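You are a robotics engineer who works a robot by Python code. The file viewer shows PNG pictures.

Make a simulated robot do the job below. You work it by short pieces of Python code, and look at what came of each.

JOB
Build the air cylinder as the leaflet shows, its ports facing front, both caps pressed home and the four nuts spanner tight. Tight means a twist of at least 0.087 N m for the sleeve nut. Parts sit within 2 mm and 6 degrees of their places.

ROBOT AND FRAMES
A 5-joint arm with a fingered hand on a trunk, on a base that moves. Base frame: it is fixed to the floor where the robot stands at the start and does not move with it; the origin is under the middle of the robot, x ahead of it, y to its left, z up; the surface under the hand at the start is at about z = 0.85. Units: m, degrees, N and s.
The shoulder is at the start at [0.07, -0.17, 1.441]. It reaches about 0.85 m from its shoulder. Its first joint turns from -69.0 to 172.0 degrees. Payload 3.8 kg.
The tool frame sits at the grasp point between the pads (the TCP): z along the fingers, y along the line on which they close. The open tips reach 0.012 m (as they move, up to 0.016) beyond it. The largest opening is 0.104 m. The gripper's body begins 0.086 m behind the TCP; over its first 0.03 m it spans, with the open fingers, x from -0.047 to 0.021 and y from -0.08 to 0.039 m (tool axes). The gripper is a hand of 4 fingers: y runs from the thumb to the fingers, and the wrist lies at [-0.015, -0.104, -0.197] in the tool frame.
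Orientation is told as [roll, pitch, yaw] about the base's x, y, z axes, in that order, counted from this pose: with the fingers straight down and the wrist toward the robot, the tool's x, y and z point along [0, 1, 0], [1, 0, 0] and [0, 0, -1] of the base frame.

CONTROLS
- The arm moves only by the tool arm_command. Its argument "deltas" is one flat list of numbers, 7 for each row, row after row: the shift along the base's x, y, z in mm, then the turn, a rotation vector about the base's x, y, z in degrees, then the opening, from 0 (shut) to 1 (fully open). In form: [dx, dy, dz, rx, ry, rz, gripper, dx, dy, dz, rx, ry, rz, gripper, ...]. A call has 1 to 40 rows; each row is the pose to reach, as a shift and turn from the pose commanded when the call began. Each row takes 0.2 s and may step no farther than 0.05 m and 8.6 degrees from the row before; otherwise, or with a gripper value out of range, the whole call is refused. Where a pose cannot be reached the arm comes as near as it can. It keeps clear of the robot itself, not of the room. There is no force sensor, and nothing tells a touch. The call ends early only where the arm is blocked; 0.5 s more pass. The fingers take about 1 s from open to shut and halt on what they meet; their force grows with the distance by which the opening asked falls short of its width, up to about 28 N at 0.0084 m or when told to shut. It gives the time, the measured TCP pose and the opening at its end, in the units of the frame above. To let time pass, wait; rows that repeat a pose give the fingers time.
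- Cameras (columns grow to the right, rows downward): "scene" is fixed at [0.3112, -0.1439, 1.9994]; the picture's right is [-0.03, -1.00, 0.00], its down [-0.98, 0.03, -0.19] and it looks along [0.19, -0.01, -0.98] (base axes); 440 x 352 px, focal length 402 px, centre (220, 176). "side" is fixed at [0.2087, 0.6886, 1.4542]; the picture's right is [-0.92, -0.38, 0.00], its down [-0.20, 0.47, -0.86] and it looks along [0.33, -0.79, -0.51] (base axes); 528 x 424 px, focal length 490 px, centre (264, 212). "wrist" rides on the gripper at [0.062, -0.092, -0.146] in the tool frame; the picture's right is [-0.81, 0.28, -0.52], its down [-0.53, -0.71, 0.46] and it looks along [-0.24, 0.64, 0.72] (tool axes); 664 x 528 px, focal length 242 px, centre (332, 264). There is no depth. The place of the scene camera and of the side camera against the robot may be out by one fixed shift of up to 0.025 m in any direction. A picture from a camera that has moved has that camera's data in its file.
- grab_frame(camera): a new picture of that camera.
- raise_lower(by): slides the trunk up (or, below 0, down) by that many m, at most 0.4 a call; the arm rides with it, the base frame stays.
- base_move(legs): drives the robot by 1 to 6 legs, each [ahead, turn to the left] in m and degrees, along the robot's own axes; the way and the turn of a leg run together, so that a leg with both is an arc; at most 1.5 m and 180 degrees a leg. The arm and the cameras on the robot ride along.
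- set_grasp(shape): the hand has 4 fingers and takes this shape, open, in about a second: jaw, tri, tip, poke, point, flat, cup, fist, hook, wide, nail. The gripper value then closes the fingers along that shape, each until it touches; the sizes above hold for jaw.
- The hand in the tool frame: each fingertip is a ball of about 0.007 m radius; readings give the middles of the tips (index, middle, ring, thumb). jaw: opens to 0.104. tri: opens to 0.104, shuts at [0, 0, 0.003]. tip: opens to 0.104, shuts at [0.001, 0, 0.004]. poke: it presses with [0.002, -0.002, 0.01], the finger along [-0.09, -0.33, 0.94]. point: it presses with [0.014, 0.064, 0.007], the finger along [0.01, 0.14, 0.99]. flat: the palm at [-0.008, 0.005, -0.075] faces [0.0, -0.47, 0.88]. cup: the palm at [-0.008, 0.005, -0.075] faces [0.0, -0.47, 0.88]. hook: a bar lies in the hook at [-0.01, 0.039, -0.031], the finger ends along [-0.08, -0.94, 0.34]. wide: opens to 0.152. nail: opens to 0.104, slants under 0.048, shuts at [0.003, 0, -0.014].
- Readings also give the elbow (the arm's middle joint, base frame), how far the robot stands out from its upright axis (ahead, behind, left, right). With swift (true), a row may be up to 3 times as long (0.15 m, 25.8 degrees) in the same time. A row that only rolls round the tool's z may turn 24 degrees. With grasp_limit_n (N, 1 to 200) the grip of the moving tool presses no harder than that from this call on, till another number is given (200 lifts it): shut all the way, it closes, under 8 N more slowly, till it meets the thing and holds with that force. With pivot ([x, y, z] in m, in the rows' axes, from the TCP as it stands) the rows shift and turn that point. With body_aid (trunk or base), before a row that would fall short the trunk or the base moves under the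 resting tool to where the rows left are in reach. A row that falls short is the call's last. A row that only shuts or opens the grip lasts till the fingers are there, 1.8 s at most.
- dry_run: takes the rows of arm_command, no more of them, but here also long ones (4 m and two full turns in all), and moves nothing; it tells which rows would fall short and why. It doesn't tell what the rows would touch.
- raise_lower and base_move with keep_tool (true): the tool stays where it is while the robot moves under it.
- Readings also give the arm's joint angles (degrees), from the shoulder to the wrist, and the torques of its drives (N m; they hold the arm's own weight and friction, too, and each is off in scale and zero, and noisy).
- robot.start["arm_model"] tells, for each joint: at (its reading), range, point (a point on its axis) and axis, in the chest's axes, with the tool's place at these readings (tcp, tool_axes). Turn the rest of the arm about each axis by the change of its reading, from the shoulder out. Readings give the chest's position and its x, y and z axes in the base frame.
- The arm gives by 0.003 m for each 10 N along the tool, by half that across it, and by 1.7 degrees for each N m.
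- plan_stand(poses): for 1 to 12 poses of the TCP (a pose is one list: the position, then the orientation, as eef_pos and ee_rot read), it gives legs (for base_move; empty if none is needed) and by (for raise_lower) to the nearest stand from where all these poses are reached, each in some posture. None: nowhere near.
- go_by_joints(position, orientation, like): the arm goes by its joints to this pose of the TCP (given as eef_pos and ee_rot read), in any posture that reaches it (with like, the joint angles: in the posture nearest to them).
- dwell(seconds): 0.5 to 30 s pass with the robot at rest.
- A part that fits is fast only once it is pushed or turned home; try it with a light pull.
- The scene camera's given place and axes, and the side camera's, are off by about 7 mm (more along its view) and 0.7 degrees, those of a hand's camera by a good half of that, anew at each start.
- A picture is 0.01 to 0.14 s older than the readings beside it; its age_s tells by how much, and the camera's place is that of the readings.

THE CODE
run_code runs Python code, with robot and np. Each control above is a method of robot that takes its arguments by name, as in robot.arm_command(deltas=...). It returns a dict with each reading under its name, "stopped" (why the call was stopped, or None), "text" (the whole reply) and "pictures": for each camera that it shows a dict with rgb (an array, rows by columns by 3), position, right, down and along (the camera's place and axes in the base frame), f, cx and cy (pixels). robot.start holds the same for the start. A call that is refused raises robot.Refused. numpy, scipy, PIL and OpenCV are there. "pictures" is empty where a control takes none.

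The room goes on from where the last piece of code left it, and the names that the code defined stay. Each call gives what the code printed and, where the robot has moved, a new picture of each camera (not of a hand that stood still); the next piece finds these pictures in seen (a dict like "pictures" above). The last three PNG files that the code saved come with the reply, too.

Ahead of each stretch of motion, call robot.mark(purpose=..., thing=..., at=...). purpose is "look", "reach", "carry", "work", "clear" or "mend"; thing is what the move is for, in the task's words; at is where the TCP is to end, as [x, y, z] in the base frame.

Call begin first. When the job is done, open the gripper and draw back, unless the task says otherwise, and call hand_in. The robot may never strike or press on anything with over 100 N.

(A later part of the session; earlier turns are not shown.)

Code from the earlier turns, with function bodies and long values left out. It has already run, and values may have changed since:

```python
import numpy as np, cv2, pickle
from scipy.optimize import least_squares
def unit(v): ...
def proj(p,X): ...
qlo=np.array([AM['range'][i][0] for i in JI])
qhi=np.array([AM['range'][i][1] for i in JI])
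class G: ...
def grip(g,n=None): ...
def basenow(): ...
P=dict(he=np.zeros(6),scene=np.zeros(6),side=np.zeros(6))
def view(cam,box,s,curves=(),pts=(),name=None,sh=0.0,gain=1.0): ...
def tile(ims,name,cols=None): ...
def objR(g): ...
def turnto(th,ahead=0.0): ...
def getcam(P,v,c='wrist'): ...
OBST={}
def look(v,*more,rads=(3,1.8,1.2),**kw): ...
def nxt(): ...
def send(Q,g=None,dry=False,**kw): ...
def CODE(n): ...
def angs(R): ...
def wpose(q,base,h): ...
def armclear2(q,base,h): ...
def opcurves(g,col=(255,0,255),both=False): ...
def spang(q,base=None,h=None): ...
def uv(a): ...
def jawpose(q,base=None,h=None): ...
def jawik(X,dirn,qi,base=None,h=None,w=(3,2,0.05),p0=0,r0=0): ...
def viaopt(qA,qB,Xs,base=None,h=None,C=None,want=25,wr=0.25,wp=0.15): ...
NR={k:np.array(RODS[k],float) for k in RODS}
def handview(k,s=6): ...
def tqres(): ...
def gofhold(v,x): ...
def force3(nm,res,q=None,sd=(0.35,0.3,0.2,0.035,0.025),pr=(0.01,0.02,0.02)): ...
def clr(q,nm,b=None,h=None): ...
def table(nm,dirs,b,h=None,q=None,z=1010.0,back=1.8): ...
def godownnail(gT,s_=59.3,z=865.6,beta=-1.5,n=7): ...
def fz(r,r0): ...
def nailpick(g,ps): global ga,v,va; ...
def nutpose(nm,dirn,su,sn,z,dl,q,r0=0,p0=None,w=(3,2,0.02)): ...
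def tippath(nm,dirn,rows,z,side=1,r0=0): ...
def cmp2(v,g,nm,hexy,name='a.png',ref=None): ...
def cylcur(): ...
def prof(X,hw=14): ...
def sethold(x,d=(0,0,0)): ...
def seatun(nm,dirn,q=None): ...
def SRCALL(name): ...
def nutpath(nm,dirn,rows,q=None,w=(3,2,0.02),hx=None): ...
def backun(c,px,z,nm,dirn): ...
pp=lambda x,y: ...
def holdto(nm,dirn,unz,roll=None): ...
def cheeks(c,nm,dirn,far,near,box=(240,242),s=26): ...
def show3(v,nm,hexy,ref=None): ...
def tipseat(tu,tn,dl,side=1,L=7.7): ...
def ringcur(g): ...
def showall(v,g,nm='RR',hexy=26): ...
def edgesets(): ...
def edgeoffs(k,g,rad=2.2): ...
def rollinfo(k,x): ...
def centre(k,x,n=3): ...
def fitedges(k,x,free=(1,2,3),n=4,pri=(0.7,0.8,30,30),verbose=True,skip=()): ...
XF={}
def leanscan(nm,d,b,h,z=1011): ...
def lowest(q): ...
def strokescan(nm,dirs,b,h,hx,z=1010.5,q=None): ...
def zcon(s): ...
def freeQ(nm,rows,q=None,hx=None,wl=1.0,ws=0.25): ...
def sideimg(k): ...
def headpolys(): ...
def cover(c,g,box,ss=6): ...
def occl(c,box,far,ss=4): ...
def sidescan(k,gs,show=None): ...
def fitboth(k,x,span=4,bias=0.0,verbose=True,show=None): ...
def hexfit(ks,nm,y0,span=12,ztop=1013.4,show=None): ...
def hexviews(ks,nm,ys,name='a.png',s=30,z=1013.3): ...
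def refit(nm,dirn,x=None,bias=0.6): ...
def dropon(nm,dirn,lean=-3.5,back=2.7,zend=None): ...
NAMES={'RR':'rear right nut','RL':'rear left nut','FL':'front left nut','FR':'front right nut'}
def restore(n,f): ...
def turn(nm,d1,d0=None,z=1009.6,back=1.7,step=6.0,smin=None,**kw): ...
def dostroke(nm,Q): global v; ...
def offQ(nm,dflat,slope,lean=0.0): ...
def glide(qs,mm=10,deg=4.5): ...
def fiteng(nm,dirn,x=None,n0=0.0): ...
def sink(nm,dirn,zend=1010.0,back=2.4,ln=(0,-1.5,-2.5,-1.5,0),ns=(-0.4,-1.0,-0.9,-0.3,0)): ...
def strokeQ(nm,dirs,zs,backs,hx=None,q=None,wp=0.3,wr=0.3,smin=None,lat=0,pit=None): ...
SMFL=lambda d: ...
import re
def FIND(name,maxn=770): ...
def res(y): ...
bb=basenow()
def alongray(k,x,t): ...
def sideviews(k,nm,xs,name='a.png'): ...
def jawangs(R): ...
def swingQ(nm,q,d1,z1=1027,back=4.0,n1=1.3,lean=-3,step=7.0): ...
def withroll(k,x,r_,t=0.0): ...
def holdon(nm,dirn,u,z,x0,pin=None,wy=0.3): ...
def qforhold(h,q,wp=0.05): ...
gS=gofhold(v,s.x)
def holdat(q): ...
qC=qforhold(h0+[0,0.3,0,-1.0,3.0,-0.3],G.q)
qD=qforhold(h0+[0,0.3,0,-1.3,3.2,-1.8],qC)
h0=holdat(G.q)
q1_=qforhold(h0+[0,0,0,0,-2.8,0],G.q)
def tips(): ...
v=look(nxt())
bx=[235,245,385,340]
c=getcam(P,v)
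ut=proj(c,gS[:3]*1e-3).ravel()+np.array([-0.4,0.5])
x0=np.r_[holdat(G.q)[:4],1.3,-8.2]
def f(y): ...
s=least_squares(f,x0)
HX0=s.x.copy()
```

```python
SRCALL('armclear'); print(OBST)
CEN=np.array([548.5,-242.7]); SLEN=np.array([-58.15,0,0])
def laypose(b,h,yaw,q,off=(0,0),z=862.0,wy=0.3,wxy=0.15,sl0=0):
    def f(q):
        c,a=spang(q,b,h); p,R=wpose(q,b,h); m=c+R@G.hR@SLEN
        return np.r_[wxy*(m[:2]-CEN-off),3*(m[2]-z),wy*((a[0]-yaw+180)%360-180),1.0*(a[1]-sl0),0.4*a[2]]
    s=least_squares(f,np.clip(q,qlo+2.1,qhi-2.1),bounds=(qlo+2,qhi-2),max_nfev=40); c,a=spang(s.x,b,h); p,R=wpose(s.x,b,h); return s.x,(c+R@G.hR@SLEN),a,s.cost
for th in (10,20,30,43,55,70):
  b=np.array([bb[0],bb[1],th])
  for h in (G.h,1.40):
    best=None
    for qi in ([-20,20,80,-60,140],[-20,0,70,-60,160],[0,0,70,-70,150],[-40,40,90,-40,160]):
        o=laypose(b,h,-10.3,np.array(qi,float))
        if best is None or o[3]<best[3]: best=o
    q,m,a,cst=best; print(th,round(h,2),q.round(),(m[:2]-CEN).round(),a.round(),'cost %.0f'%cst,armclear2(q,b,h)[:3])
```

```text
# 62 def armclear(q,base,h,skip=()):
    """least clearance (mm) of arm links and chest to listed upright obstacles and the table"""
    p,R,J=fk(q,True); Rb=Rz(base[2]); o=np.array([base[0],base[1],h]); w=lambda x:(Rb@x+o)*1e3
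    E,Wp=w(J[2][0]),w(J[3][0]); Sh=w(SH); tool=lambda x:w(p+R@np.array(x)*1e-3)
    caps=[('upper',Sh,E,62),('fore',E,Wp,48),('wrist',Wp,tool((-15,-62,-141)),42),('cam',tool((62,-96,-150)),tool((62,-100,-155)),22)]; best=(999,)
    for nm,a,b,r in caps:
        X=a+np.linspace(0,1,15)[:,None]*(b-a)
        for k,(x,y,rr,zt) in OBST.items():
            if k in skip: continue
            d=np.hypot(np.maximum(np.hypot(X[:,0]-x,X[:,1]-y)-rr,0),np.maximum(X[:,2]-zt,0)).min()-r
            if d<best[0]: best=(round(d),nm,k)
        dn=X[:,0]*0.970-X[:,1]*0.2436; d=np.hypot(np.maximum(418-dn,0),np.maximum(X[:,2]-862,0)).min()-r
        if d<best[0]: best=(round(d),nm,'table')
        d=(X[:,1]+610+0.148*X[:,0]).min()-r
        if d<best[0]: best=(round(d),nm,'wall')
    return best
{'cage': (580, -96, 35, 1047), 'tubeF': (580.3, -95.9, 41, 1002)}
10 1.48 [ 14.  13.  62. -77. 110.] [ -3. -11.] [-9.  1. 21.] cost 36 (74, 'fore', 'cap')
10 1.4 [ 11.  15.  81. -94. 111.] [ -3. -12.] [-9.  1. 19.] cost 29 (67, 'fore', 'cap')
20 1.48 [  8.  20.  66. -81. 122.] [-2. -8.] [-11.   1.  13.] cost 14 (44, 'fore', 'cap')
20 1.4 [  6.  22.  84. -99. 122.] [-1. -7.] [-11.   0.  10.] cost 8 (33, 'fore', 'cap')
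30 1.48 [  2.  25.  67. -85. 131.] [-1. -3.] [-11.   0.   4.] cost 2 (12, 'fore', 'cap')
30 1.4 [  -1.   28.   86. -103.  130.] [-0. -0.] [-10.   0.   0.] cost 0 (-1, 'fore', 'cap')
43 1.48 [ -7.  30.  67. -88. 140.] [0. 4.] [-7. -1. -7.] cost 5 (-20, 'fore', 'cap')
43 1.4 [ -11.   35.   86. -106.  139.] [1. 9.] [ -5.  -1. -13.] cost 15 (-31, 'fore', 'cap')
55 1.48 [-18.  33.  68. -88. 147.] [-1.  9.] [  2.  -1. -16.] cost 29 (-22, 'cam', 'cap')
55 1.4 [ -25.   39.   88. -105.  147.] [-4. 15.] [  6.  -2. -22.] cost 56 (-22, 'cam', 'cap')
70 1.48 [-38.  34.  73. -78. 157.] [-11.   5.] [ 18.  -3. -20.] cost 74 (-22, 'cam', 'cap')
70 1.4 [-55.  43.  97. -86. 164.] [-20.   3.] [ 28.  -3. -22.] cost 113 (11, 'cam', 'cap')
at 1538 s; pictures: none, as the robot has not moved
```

```python
SRCALL('levelpose'); SRCALL('spik'); SRCALL('angs'); SRCALL('wpose')
for th in (22,26,30,34,38):
    b=np.array([bb[0],bb[1],th]); o=[]
    for X in ((736,259,880),(580,-96,1040)):
        for h in (1.48,1.38,1.28):
            best=None
            for qi in ([20,30,60,-60,60],[0,40,90,-60,60],[40,10,40,-40,90],[-20,60,100,-40,20]):
                def f(q):
                    p,R=wpose(q,b,h); return np.r_[p-X,100*R[:2,2]]
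                s=least_squares(f,np.array(qi,float),bounds=(qlo+2,qhi-2),max_nfev=40)
                if best is None or s.cost<best.cost-1e-3: best=s
            p,R=wpose(best.x,b,h); o.append('%s e%.0f ps%.0f'%(best.x.round().astype(int).tolist(),np.sqrt(2*best.cost),angs(R)[0]))
    print(th,' | '.join(o[:3])); print('   ',' | '.join(o[3:]))
```

```text
# 633 def levelpose(c,z,qi,beta=-2,tilt=0):
    def f(q):
        p_,R_=wpose(q,basenow(),G.h); a=angs(R_); return np.r_[p_+R_@offn*1e3-np.r_[c,z],a[1]-beta,a[2]-tilt]
    s=least_squares(f,qi,bounds=(qlo+2,qhi-2)); return s.x,angs(wpose(s.x,basenow(),G.h)[1]),s.cost
# 549 def spik(X,psi,base,h,qi,off,w=(1,1,0.5),t0=0,b0=0):
    """tool point off at X, yaw psi; the least roll and pitch error"""
    def f(q):
        p,R=wpose(q,base,h); a=angs(R); return np.r_[10*(p+R@off-X),w[0]*3*((a[0]-psi+180)%360-180),w[1]*(a[1]-b0),w[2]*(a[2]-t0)]
    s=least_squares(f,np.clip(qi,qlo+2.1,qhi-2.1),bounds=(qlo+2,qhi-2),max_nfev=40); p,R=wpose(s.x,base,h); return s.x,angs(R),np.linalg.norm(p+R@off-X)
# 525 def angs(R): return np.degrees([np.arctan2(R[1,1],R[0,1]),np.arcsin(R[2,1]),np.arctan2(R[2,0],-R[2,2])])
# 525 def wpose(q,base,h):
    p,R=fk(q); cR=Rz(base[2]); return (cR@p+[base[0],base[1],h]+G.dp)*1e3,G.dR@cR@R
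22 [46, -10, 11, -4, -9] e88 ps34 | [54, -11, 11, -15, -7] e38 ps35 | [65, -11, 10, -35, -7] e9 ps38
    [1, 16, 111, -79, 27] e0 ps-0 | [10, 18, 123, -101, 30] e0 ps-6 | [-37, 134, 115, 6, 106] e0 ps61
26 [46, -7, 11, -5, -6] e79 ps34 | [54, -7, 11, -18, -5] e29 ps35 | [66, -8, 11, -39, -5] e2 ps37
    [-2, 21, 113, -81, 37] e0 ps-4 | [8, 24, 125, -104, 41] e0 ps-12 | [15, 26, 136, -113, 35] e17 ps-8
30 [46, -3, 11, -6, -3] e70 ps34 | [55, -3, 11, -21, -2] e21 ps34 | [57, -4, 30, -50, -4] e0 ps36
    [-5, 27, 115, -83, 47] e0 ps-8 | [5, 29, 126, -108, 52] e0 ps-19 | [10, 34, 139, -113, 45] e21 ps-11
34 [46, 0, 11, -7, 1] e61 ps34 | [55, 0, 11, -24, 1] e13 ps34 | [52, 0, 40, -56, 0] e0 ps34
    [-8, 32, 116, -86, 59] e0 ps-14 | [3, 34, 126, -113, 65] e0 ps-28 | [4, 41, 141, -113, 56] e26 ps-13
38 [45, 4, 11, -8, 4] e53 ps33 | [55, 4, 11, -27, 4] e6 ps32 | [48, 4, 48, -59, 4] e0 ps31
    [-11, 36, 117, -90, 72] e0 ps-22 | [-2, 39, 129, -113, 74] e7 ps-30 | [-2, 49, 142, -113, 67] e32 ps-15
at 1538 s; pictures: none, as the robot has not moved
```

```python
sethold(HX0); Q1=offQ('RL',126.0,29)
qU,a,e=jawik(np.array([620.,-104,1040]),112,Q1[-1],w=(1,0.3,0.1),r0=5,p0=28); print(qU.round(),a.round(),e)
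G_q=G.q.copy()
def glide2(q0_,qs,mm=12,deg=5.0,b=None,fn=None):
    qs=[q0_]+list(qs); fn=fn or (lambda q:jawpose(q,b)[0]); s=np.r_[0,np.cumsum([max(np.abs(b_-a_).max()/deg,np.linalg.norm(fn(b_)-fn(a_))/mm) for a_,b_ in zip(qs[:-1],qs[1:])])]; n=int(np.ceil(s[-1]))+1
    t=np.interp(np.arange(1,n+1),[0,1,n-1,n],[0,0.5*s[-1]/(n-1),s[-1]*(1-0.5/(n-1)),s[-1]]); return np.array([[np.interp(t_,s,np.array(qs)[:,j]) for j in range(5)] for t_ in t])
Q2=glide2(Q1[-1],[qU],mm=9); print([tuple(np.round(clr(q,None)).astype(int).tolist()) for q in Q2])
for th in (43,40,37,34,31,28,25):
    b=np.array([bb[0],bb[1],th]); print(th,np.round(clr(qU,None,b)),armclear2(qU,b,G.h),jawpose(qU,b)[0].round())
b2=np.array([bb[0],bb[1],25.]); qL,m,a,cst=laypose(b2,G.h,-10.3,np.array([6,22,66,-83,126.]),z=864); print(qL.round(),m.round(),a.round(),armclear2(qL,b2,G.h))
for q in glide2(qU,[qL],mm=30,deg=12,b=b2): c_,a=spang(q,b2); print(q.round(),c_.round(),a.round(),np.round(clr(q,None,b2)),armclear2(q,b2,G.h))
```

```text
125:s+29 l-0.0[2,22] 126:s+30 l-0.0[2,22] 126:s+30 l-0.0[2,23] 126:s+30 l-0.1[0,25] 126:s+31 l-0.1[0,28] 126:s+31 l-0.1[2,31] 126:s+31 l-0.1[4,33] qe [-26.  55. 112. -66.  51.] step 1.6
[-17.  51. 114. -88.  48.] [112.  36.   5.] 0.00012327266486215346
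[(6, 36), (10, 40), (15, 43), (20, 46), (25, 48), (25, 50)]
43 [25. 50.] (103, 'wrist', 'rod') [ 620. -105. 1040.]
40 [22. 73.] (108, 'wrist', 'rod') [ 615. -135. 1040.]
37 [39. 94.] (106, 'cam', 'rod') [ 608. -166. 1040.]
34 [ 65. 108.] (109, 'cam', 'rod') [ 600. -196. 1040.]
31 [ 93. 115.] (117, 'cam', 'rod') [ 591. -225. 1040.]
28 [122. 127.] (129, 'cam', 'rod') [ 579. -254. 1040.]
25 [152. 142.] (144, 'cam', 'rod') [ 567. -283. 1040.]
[  5.  22.  67. -84. 127.] [ 547. -248.  864.] [-12.   1.   9.] (29, 'fore', 'cap')
[-16.  49. 110. -87.  53.] [ 576. -284. 1029.] [71. 31. -6.] [150. 129.] (131, 'cam', 'rod')
[-12.  45. 104. -87.  65.] [ 593. -285. 1006.] [58. 23. -7.] [148. 109.] (111, 'cam', 'rod')
[ -9.  41.  97. -86.  76.] [ 606. -287.  982.] [45. 16. -6.] [147.  95.] (97, 'cam', 'rod')
[ -6.  37.  91. -86.  87.] [ 615. -287.  957.] [32. 10. -3.] [147.  86.] (86, 'cam', 'cap')
[ -3.  33.  84. -85.  99.] [ 619. -284.  931.] [20.  5.  0.] [144.  76.] (74, 'cam', 'cap')
[  0.  29.  77. -85. 110.] [ 618. -278.  903.] [7. 2. 4.] [137.  64.] (63, 'cam', 'cap')
[  4.  24.  71. -84. 121.] [ 610. -267.  877.] [-6.  1.  7.] [125.  52.] (44, 'fore', 'cap')
[  5.  22.  67. -84. 127.] [ 604. -260.  863.] [-12.   1.   9.] [117.  45.] (29, 'fore', 'cap')
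at 1538 s; pictures: none, as the robot has not moved
```

```python
robot.mark(purpose='clear',thing=NAMES['RL'],at=list(wpose(Q2[-1],bb,G.h)[0]*1e-3)); ref=v
send(np.r_[Q1,Q2],0); print(tips()); v=look(nxt()); tile([handview(ref),handview(v)],'c.png',cols=2); hexviews([v],'RL',(-20,-24),name='a.png')
try: x=fitedges(v,HX0,pri=(1,1,30,10))
except Exception as e: print(e)
```

```text
([2.7, 10.8, -13.9, 2.6, -9.8, -16.4], 0.0087)
n 172 med|r| 0.11
s457 [ 0.03 -0.16 -0.09 -0.07 -0.07 -0.03] +- [0.18 0.11 0.14 0.03 0.05 0.03]
corr mm [0.54 1.82 2.94] deg [0.03 0.09 0.38]
s457 [53.9 -5.  10.2  3.   1.7 -8.6] res {'far out': '12:0.06', 'near in': '9:-0.07', 'far in': '9:0.06', 'near out': '10:-0.12'} angles [113.8  39.5   8. ] [ 618.  -107.3 1037.5]
at 1541 s; pictures: scene, wrist, side, c.png, a.png
```

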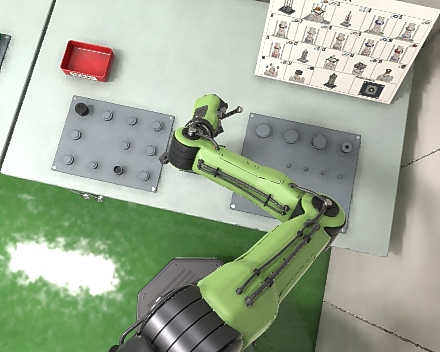

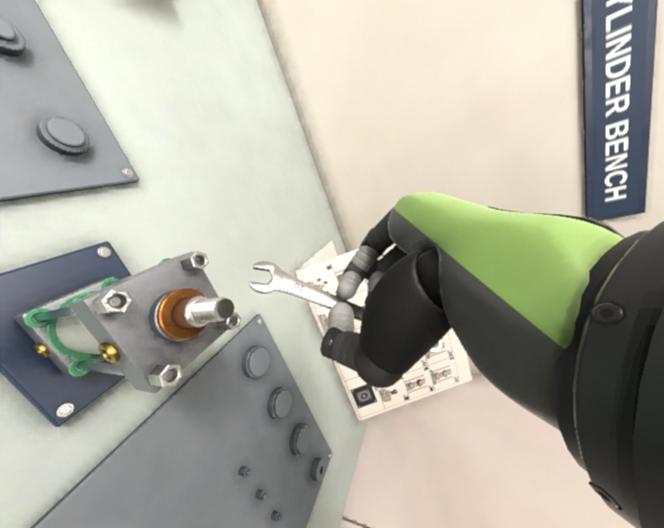

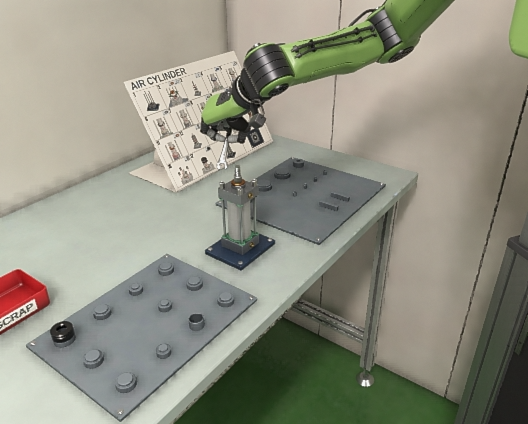

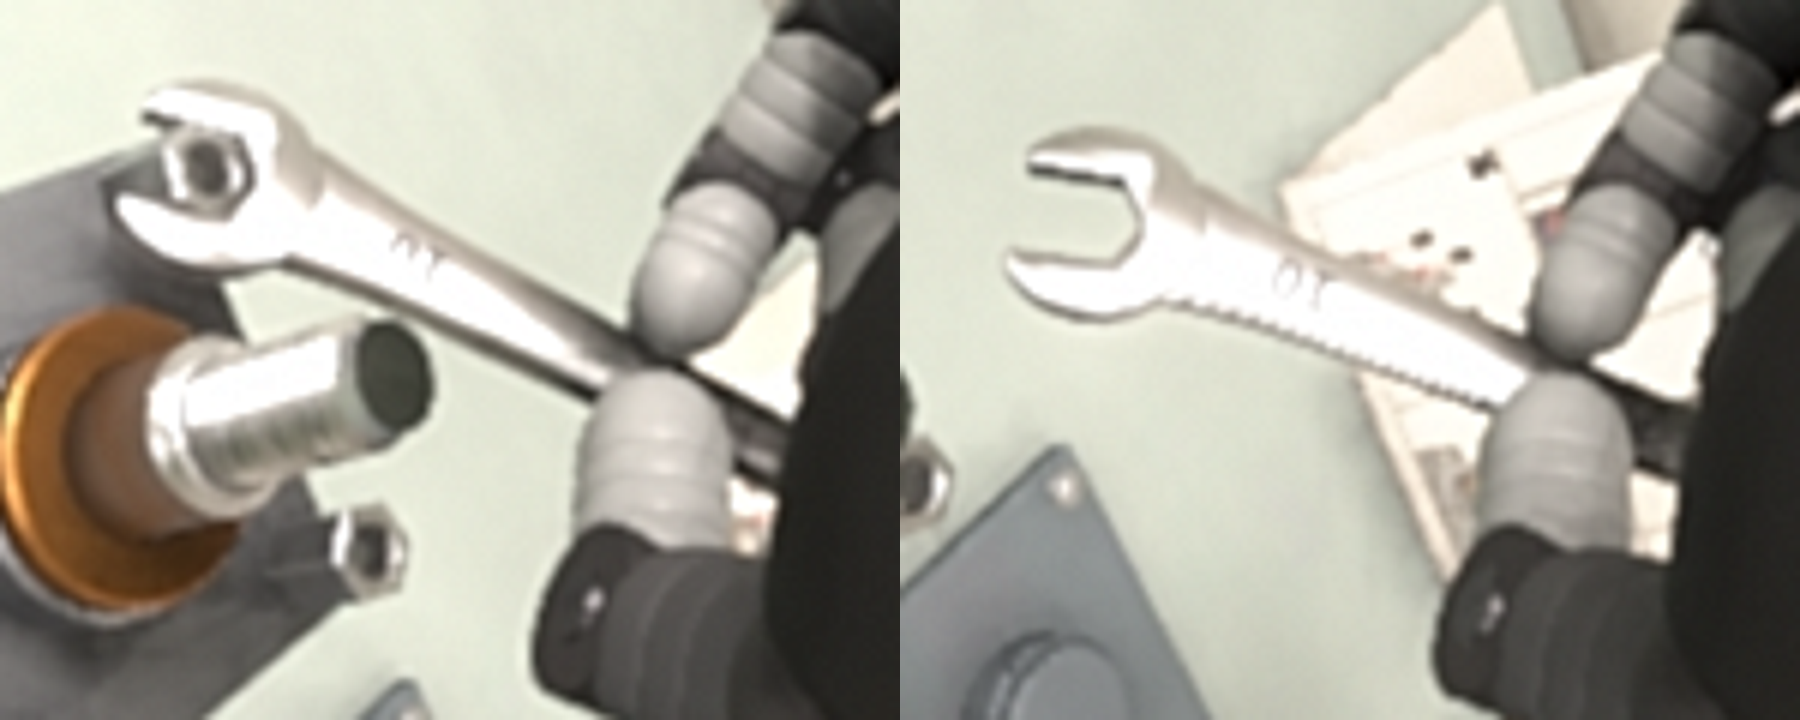

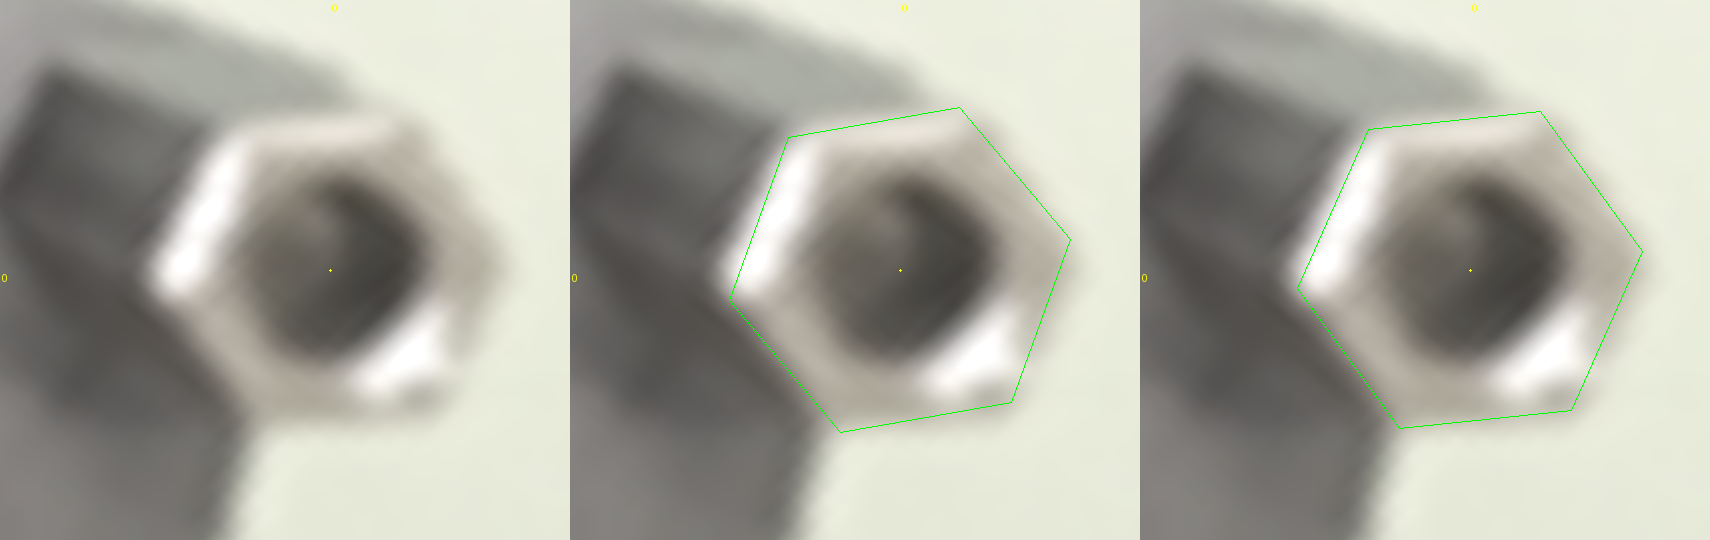

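```python
out=[]
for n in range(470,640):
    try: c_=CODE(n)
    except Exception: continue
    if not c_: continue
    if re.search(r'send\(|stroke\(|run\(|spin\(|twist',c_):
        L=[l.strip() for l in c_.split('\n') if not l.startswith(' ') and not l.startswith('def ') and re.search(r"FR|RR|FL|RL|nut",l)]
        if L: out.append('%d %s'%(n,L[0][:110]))
print('\n'.join(out)[-7800:])
```

```text
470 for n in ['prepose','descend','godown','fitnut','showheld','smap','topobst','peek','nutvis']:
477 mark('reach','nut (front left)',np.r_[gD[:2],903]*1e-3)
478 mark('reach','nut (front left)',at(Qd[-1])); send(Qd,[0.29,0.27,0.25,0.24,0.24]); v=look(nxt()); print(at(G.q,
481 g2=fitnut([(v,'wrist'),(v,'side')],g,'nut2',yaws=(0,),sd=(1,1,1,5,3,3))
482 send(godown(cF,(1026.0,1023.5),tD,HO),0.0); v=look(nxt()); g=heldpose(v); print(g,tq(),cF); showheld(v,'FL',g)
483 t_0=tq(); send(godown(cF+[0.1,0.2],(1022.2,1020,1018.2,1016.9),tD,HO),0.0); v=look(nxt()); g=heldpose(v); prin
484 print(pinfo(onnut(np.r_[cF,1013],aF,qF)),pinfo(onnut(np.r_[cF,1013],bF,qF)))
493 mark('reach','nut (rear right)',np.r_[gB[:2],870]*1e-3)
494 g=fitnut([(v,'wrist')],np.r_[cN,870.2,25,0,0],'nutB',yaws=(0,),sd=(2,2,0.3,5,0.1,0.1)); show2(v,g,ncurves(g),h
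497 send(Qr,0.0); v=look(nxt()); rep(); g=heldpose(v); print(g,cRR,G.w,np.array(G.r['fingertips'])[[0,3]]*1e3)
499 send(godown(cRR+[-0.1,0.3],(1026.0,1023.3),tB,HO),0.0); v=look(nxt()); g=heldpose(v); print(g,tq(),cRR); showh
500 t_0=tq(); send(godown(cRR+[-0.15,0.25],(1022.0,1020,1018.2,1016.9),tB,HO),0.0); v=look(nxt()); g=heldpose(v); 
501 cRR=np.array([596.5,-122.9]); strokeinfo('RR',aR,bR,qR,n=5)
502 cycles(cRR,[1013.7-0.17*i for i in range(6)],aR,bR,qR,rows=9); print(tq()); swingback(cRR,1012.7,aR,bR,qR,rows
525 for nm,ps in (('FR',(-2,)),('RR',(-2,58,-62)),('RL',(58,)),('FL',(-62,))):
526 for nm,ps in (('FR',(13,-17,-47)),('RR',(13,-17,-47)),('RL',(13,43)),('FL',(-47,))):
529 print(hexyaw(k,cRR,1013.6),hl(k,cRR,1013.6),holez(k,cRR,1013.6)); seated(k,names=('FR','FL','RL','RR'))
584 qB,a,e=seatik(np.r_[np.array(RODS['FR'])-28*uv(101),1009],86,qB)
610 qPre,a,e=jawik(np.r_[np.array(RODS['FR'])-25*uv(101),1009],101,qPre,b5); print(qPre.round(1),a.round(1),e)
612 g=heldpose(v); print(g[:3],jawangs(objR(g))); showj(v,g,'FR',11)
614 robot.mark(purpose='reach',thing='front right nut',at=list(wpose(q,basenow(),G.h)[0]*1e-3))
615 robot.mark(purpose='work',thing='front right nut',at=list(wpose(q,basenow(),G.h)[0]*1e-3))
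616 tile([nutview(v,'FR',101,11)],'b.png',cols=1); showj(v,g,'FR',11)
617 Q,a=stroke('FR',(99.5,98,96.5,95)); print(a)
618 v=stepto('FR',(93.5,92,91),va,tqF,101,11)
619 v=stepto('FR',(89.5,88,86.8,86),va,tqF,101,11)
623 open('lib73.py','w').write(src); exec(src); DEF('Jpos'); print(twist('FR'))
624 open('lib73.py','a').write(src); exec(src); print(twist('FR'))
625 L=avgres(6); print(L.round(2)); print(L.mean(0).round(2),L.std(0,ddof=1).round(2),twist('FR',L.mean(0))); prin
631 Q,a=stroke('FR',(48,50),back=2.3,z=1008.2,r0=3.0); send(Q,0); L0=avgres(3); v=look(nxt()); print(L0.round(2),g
at 1541 s; pictures: none, as the robot has not moved
```

```python
out=[]
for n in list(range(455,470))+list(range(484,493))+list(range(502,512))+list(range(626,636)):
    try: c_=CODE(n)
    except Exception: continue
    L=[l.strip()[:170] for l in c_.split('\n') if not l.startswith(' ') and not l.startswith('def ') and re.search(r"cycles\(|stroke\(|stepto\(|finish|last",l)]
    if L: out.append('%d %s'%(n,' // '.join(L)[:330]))
print('\n'.join(out)[-7000:])
try: SRCALL('cycles')
except Exception as e: print(e)
```

```text
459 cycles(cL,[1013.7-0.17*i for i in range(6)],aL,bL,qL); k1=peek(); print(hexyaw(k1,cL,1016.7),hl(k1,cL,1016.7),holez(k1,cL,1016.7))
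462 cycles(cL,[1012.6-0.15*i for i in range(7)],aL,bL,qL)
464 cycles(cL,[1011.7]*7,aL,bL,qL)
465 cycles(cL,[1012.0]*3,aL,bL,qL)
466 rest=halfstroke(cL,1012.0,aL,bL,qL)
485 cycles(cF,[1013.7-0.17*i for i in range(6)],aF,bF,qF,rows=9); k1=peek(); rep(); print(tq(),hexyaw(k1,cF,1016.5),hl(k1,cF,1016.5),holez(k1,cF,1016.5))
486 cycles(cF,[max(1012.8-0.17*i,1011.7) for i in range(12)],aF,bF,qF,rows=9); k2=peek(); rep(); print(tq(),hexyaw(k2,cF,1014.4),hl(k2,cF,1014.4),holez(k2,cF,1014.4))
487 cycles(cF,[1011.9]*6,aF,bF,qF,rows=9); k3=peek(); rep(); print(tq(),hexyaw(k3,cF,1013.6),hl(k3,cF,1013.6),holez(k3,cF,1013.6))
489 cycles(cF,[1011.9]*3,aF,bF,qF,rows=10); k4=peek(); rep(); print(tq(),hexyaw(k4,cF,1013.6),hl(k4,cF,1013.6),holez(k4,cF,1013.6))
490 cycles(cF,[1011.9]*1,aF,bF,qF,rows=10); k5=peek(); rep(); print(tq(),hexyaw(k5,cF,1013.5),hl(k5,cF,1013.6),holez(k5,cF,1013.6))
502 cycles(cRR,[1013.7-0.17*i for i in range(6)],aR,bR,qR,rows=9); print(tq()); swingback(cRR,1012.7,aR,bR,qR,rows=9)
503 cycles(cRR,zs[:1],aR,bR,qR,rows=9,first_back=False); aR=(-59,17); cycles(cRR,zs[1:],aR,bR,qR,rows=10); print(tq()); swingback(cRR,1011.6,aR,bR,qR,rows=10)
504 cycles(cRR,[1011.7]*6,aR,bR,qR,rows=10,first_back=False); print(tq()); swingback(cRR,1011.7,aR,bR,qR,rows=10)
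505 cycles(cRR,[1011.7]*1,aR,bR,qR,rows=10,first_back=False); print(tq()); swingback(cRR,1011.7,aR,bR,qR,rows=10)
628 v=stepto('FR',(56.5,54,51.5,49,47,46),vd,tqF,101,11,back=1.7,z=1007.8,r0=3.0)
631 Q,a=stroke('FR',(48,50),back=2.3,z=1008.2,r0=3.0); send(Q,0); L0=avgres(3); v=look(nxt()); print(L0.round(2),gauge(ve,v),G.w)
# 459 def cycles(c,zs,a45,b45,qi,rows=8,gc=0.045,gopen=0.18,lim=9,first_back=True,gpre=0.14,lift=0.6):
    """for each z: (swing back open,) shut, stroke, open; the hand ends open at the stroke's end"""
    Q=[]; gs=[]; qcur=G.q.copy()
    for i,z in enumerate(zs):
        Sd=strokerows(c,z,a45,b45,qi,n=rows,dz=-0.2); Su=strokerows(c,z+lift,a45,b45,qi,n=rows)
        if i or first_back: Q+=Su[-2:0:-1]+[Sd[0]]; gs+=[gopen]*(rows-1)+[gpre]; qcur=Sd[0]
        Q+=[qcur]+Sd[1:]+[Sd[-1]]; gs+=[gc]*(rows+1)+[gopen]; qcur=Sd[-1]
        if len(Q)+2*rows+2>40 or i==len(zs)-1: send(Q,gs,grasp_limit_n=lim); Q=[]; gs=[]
at 1541 s; pictures: none, as the robot has not moved
```

```python
sethold(x); HX0=G.hx.copy(); XF[v]=HX0.copy(); print(HX0.round(1))
print(strokescan('FR',[122,110,95,80,62,50,35,20,2],bb,G.h,HX0,z=1010.5)); sethold(HX0)
print(leanscan('FR',122,bb,G.h),leanscan('FR',62,bb,G.h))
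hexviews(['s457','s452'],'FR',(-25,-28,-31),name='a.png',s=22); hexviews(['s449','s456'],'RR',(1,-2,-5),name='b.png',s=22); hexviews(['s457','s452'],'FL',(-19,-22,-25),name='c.png',s=22)
```

```text
[53.9 -5.  10.2  3.   1.7 -8.6]
122:s+33 p+9 r+11[3,31] 110:s+23 p+10 r+3[4,36] 95:s+22 p+10 r+3[4,44] 80:s+20 p+10 r+3[4,44] 62:s+15 p+10 r+3[5,44] 50:s+13 p+10 r+3[5,44] 35:s+3 p+10 r+3[6,44] 20:s-4 p+10 r+6[7,44] 2:s-12 p+10 r+10[6,44] qe [ -16.   26.  116. -113.  162.]
+30/(+1)/(+1)/(+1) (+2)/+16/(-3)/(-3)
at 1541 s; pictures: a.png, b.png, c.png
```

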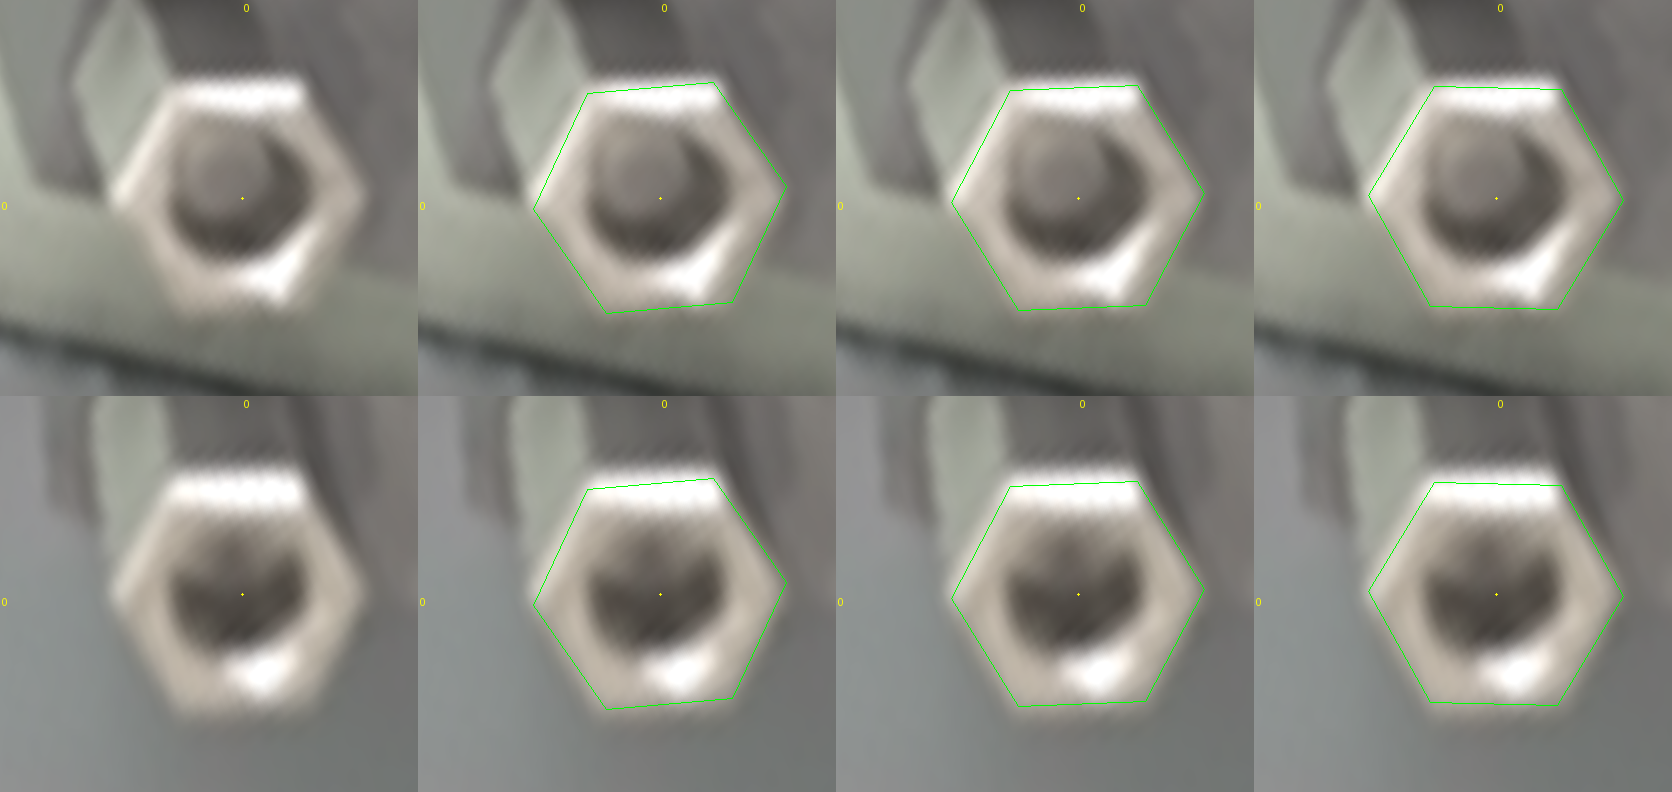

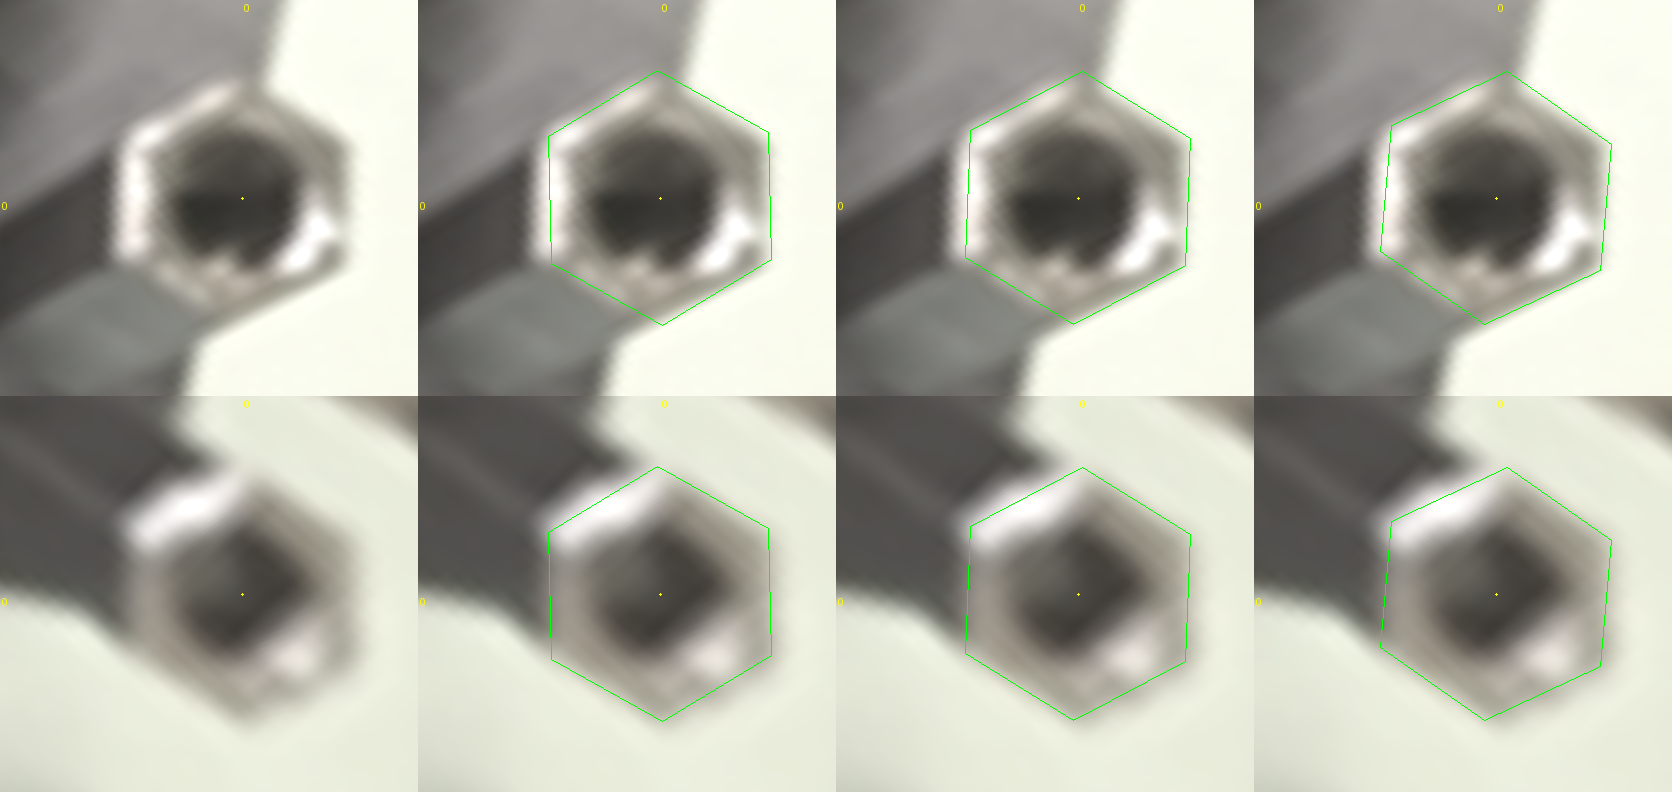

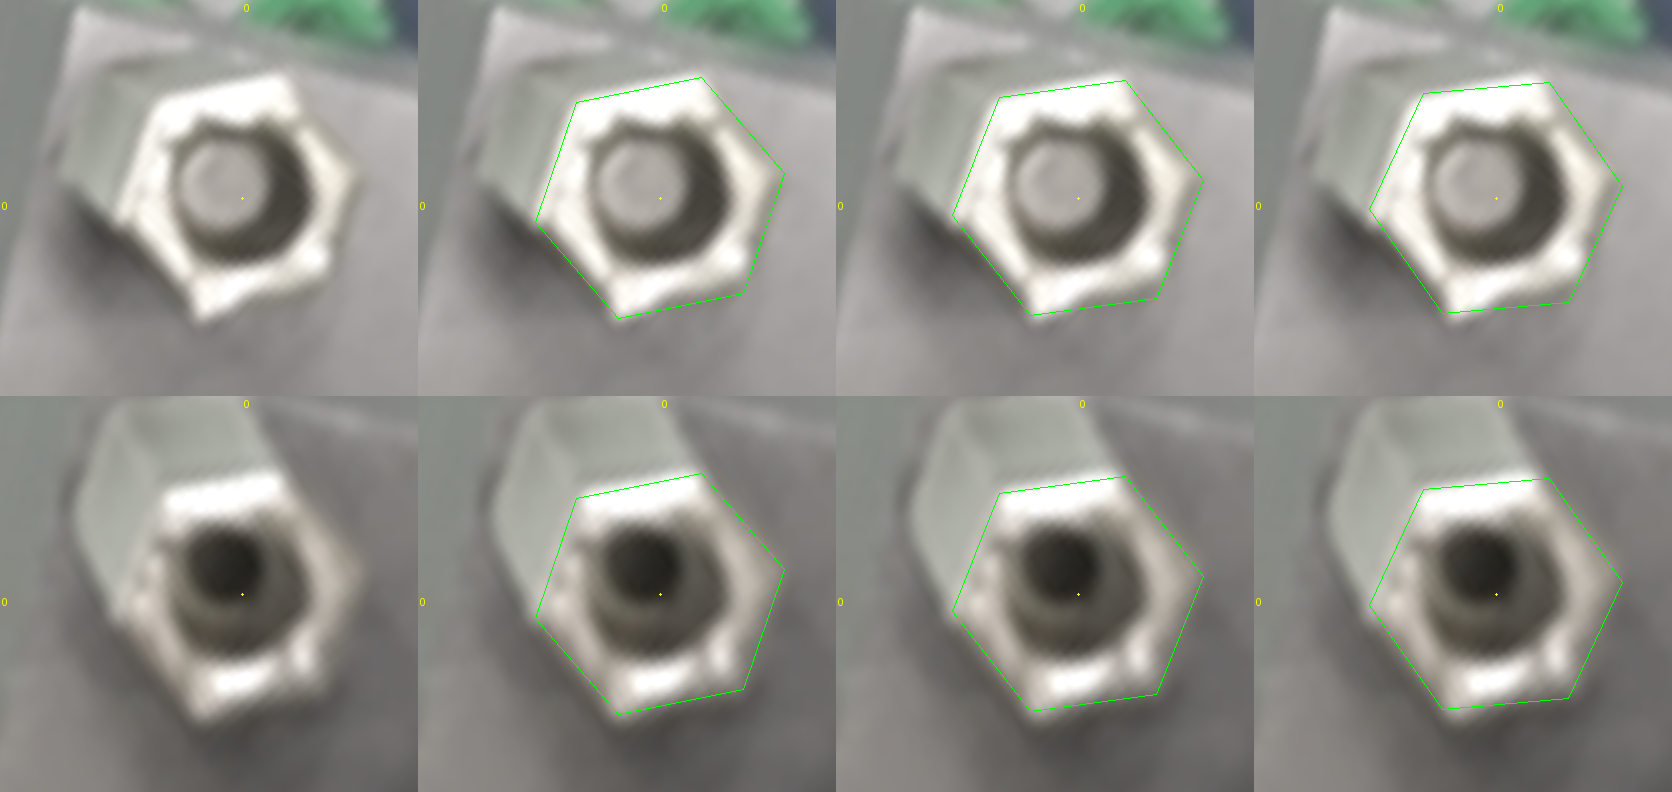

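```python
for th in (25,30,35,39,43,48):
    b=np.array([bb[0],bb[1],th]); print(th,'120:',leanscan('FR',120,b,G.h),' 60:',leanscan('FR',60,b,G.h),' 0:',leanscan('FR',0,b,G.h),'|',strokescan('FR',[120,105,60,45,30,0,-15],b,G.h,HX0,z=1010.5)); sethold(HX0)
```

```text
25 120: +25/+24/+23/+20  60: -11/(+2)/(+1)/(+0)  0: (+22)/(+22)/(+22)/(+22) | 120:s+24 p+10 r+3[4,30] 105:s+16 p+10 r+3[4,38] 60:s-8 p+11 r+8[6,42] 45:s-10 p+10 r+13[6,42] 30:s-5 p+8 r+19[7,44] 0:s-4 p+6 r+24[6,44] -15:s-6 p+4 r+27[6,38] qe [   0.   10.  110. -113.  152.]
30 120: +27/+25/+22/+18  60: -3/(+2)/(+2)/(+2)  0: (+18)/(+18)/(+18)/(+18) | 120:s+25 p+10 r+4[3,30] 105:s+18 p+10 r+3[4,38] 60:s-3 p+10 r+7[6,43] 45:s-4 p+10 r+11[6,43] 30:s+0 p+8 r+15[6,44] 0:s-6 p+7 r+21[6,44] -15:s-9 p+5 r+24[6,37] qe [  -3.   14.  111. -113.  158.]
35 120: +28/+25/+20/+12  60: +7/(+1)/(+1)/(+1)  0: (+14)/(+14)/(+14)/(+14) | 120:s+25 p+10 r+3[3,31] 105:s+20 p+10 r+3[4,38] 60:s+1 p+10 r+5[6,43] 45:s+1 p+10 r+8[6,44] 30:s+2 p+9 r+11[6,44] 0:s-8 p+8 r+17[6,44] -15:s-12 p+6 r+20[5,37] qe [  -6.   17.  112. -113.  165.]
39 120: +29/+24/+13/-9  60: +16/+2/(-0)/(-0)  0: (+11)/(+11)/(+11)/(+11) | 120:s+28 p+9 r+6[3,31] 105:s+21 p+10 r+3[4,39] 60:s+5 p+10 r+3[6,44] 45:s+4 p+10 r+6[6,44] 30:s+1 p+10 r+7[6,44] 0:s-10 p+9 r+14[6,44] -15:s-16 p+4 r+17[5,35] qe [  -9.   20.  112. -113.  170.]
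43 120: +30/+19/(+0)/(+0)  60: (+2)/+16/(-2)/(-2)  0: (+8)/(+8)/(+8)/(+8) | 120:s+33 p+9 r+10[3,32] 105:s+23 p+10 r+3[4,39] 60:s+15 p+10 r+3[4,44] 45:s+10 p+10 r+3[5,44] 30:s+1 p+11 r+4[6,44] 0:s-12 p+9 r+11[6,43] -15:s-35 p-14 r+8[2,29] qe [ -10.   23.  108. -113.  170.]
48 120: +30/(+3)/(+3)/(+3)  60: (-3)/(-3)/+18/(-5)  0: (+3)/(+3)/(+3)/(+3) | 120:s+37 p+9 r+11[2,33] 105:s+26 p+10 r+3[3,40] 60:s-4 p+12 r+0[6,42] 45:s-2 p+12 r-0[6,43] 30:s-3 p+12 r+0[7,44] 0:s-20 p+4 r+5[4,41] -15:s-55 p-30 r+14[-0,21] qe [-22.  29. 110. -99. 170.]
at 1541 s; pictures: none, as the robot has not moved
```

```python
robot.mark(purpose='carry',thing='spanner',at=[0.555,-0.16,1.05]); turnto(26); v=look(nxt(),rads=(8,5,3,1.8,1.2)); bb=basenow(); print(bb,tips())
x=fitedges(v,HX0,pri=(1,1,30,10)); sethold(x)
qH,a,e=jawik(np.r_[NR['FR']-4.0*uv(120)+1.3*uv(210),1024],120,np.array([-5,20,112,-80,40.]),w=(3,2,0.02),r0=-3,p0=23); print(qH.round(1),a.round(1),e)
c0=jawpose(G.q)[0]; W=viaopt(G.q,qH,[0.5*(c0+[557,-135,1034]),(557,-135,1034)],wr=0.3,wp=0.05); Q,cl=glide(W,mm=16,deg=5); print(min(armclear2(q,bb,G.h)[0] for q in Q),[jawpose(q)[1].round().tolist() for q in W])
assert cl.min()>4 and e<0.3 and abs(a[2]+3)<1
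robot.mark(purpose='reach',thing=NAMES['FR'],at=list(wpose(Q[-1],bb,G.h)[0]*1e-3)); send(Q,0); ref=v
v=look(nxt(),rads=(8,5,3,1.8,1.2)); print(v,tips(),'if same:',seatun('FR',120)); XS=G.hx.copy(); refit('FR',120); box=show3(v,'FR',-30,ref); sideviews(v,'FR',[XS,G.hx])
```

```text
n 90 med|r| 0.06
s458 [-0.48 -0.54  0.37 -0.09  0.07 -0.06] +- [0.39 0.26 0.29 0.07 0.06 0.06]
corr mm [0.42 0.59 3.68] deg [-0.04  0.27 -0.1 ]
[ 0.0327 -0.0267 26.0449] ([2.7, 10.8, -13.9, 2.6, -9.8, -16.4], 0.0087)
s458 [53.9 -5.1 10.2  3.2  1.7 -8.6] res {'far out': '11:-0.01', 'near in': '6:-0.15', 'far in': '8:0.01', 'near out': '1:-0.59'} angles [96.5 39.6  8.1] [ 569.1 -275.5 1038.2]
[-16.1  35.  117.9 -65.3  34. ] [120.   24.1  -3. ] 5.053193722565496e-07
rows 13 clear [ 5.5 43. ] [138, 124, 111, 98, 85, 73, 61, 50, 39, 27, 17, 8, 5]
121 [[106.0, 32.0, 5.0], [114.0, 25.0, -1.0], [120.0, 24.0, -3.0]]
n 210 med|r| 0.11
s459 [ 0.7   0.22  0.5  -0.15 -0.08 -0.01] +- [0.21 0.09 0.14 0.03 0.06 0.03]
corr mm [0.89 0.84 3.35] deg [-0.39  0.12  0.01]
s459 ([2.7, 10.8, -13.9, 2.0, -10.7, -15.3], 0.0086) if same: [  -4.6    1.3 1023.3  120.1   24.5   -3. ]
hold [ 58.1 -16.5  -6.8  -7.3   1.7  -8.6] seat [   5.3   12.1 1037.6  130.3    5.6    5.4]
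box [np.int64(229), np.int64(261)]
[53.9 -5.1 10.2  3.2  1.7 -8.6] [   1.2   -4.7 1023.3] [120.1  24.5  -3. ]
[ 58.1 -16.5  -6.8  -7.3   1.7  -8.6] [ -13.1   -1.5 1037.6] [130.3   5.6   5.4]
at 1546 s; pictures: scene, wrist, side, b.png, c.png, a.png
```

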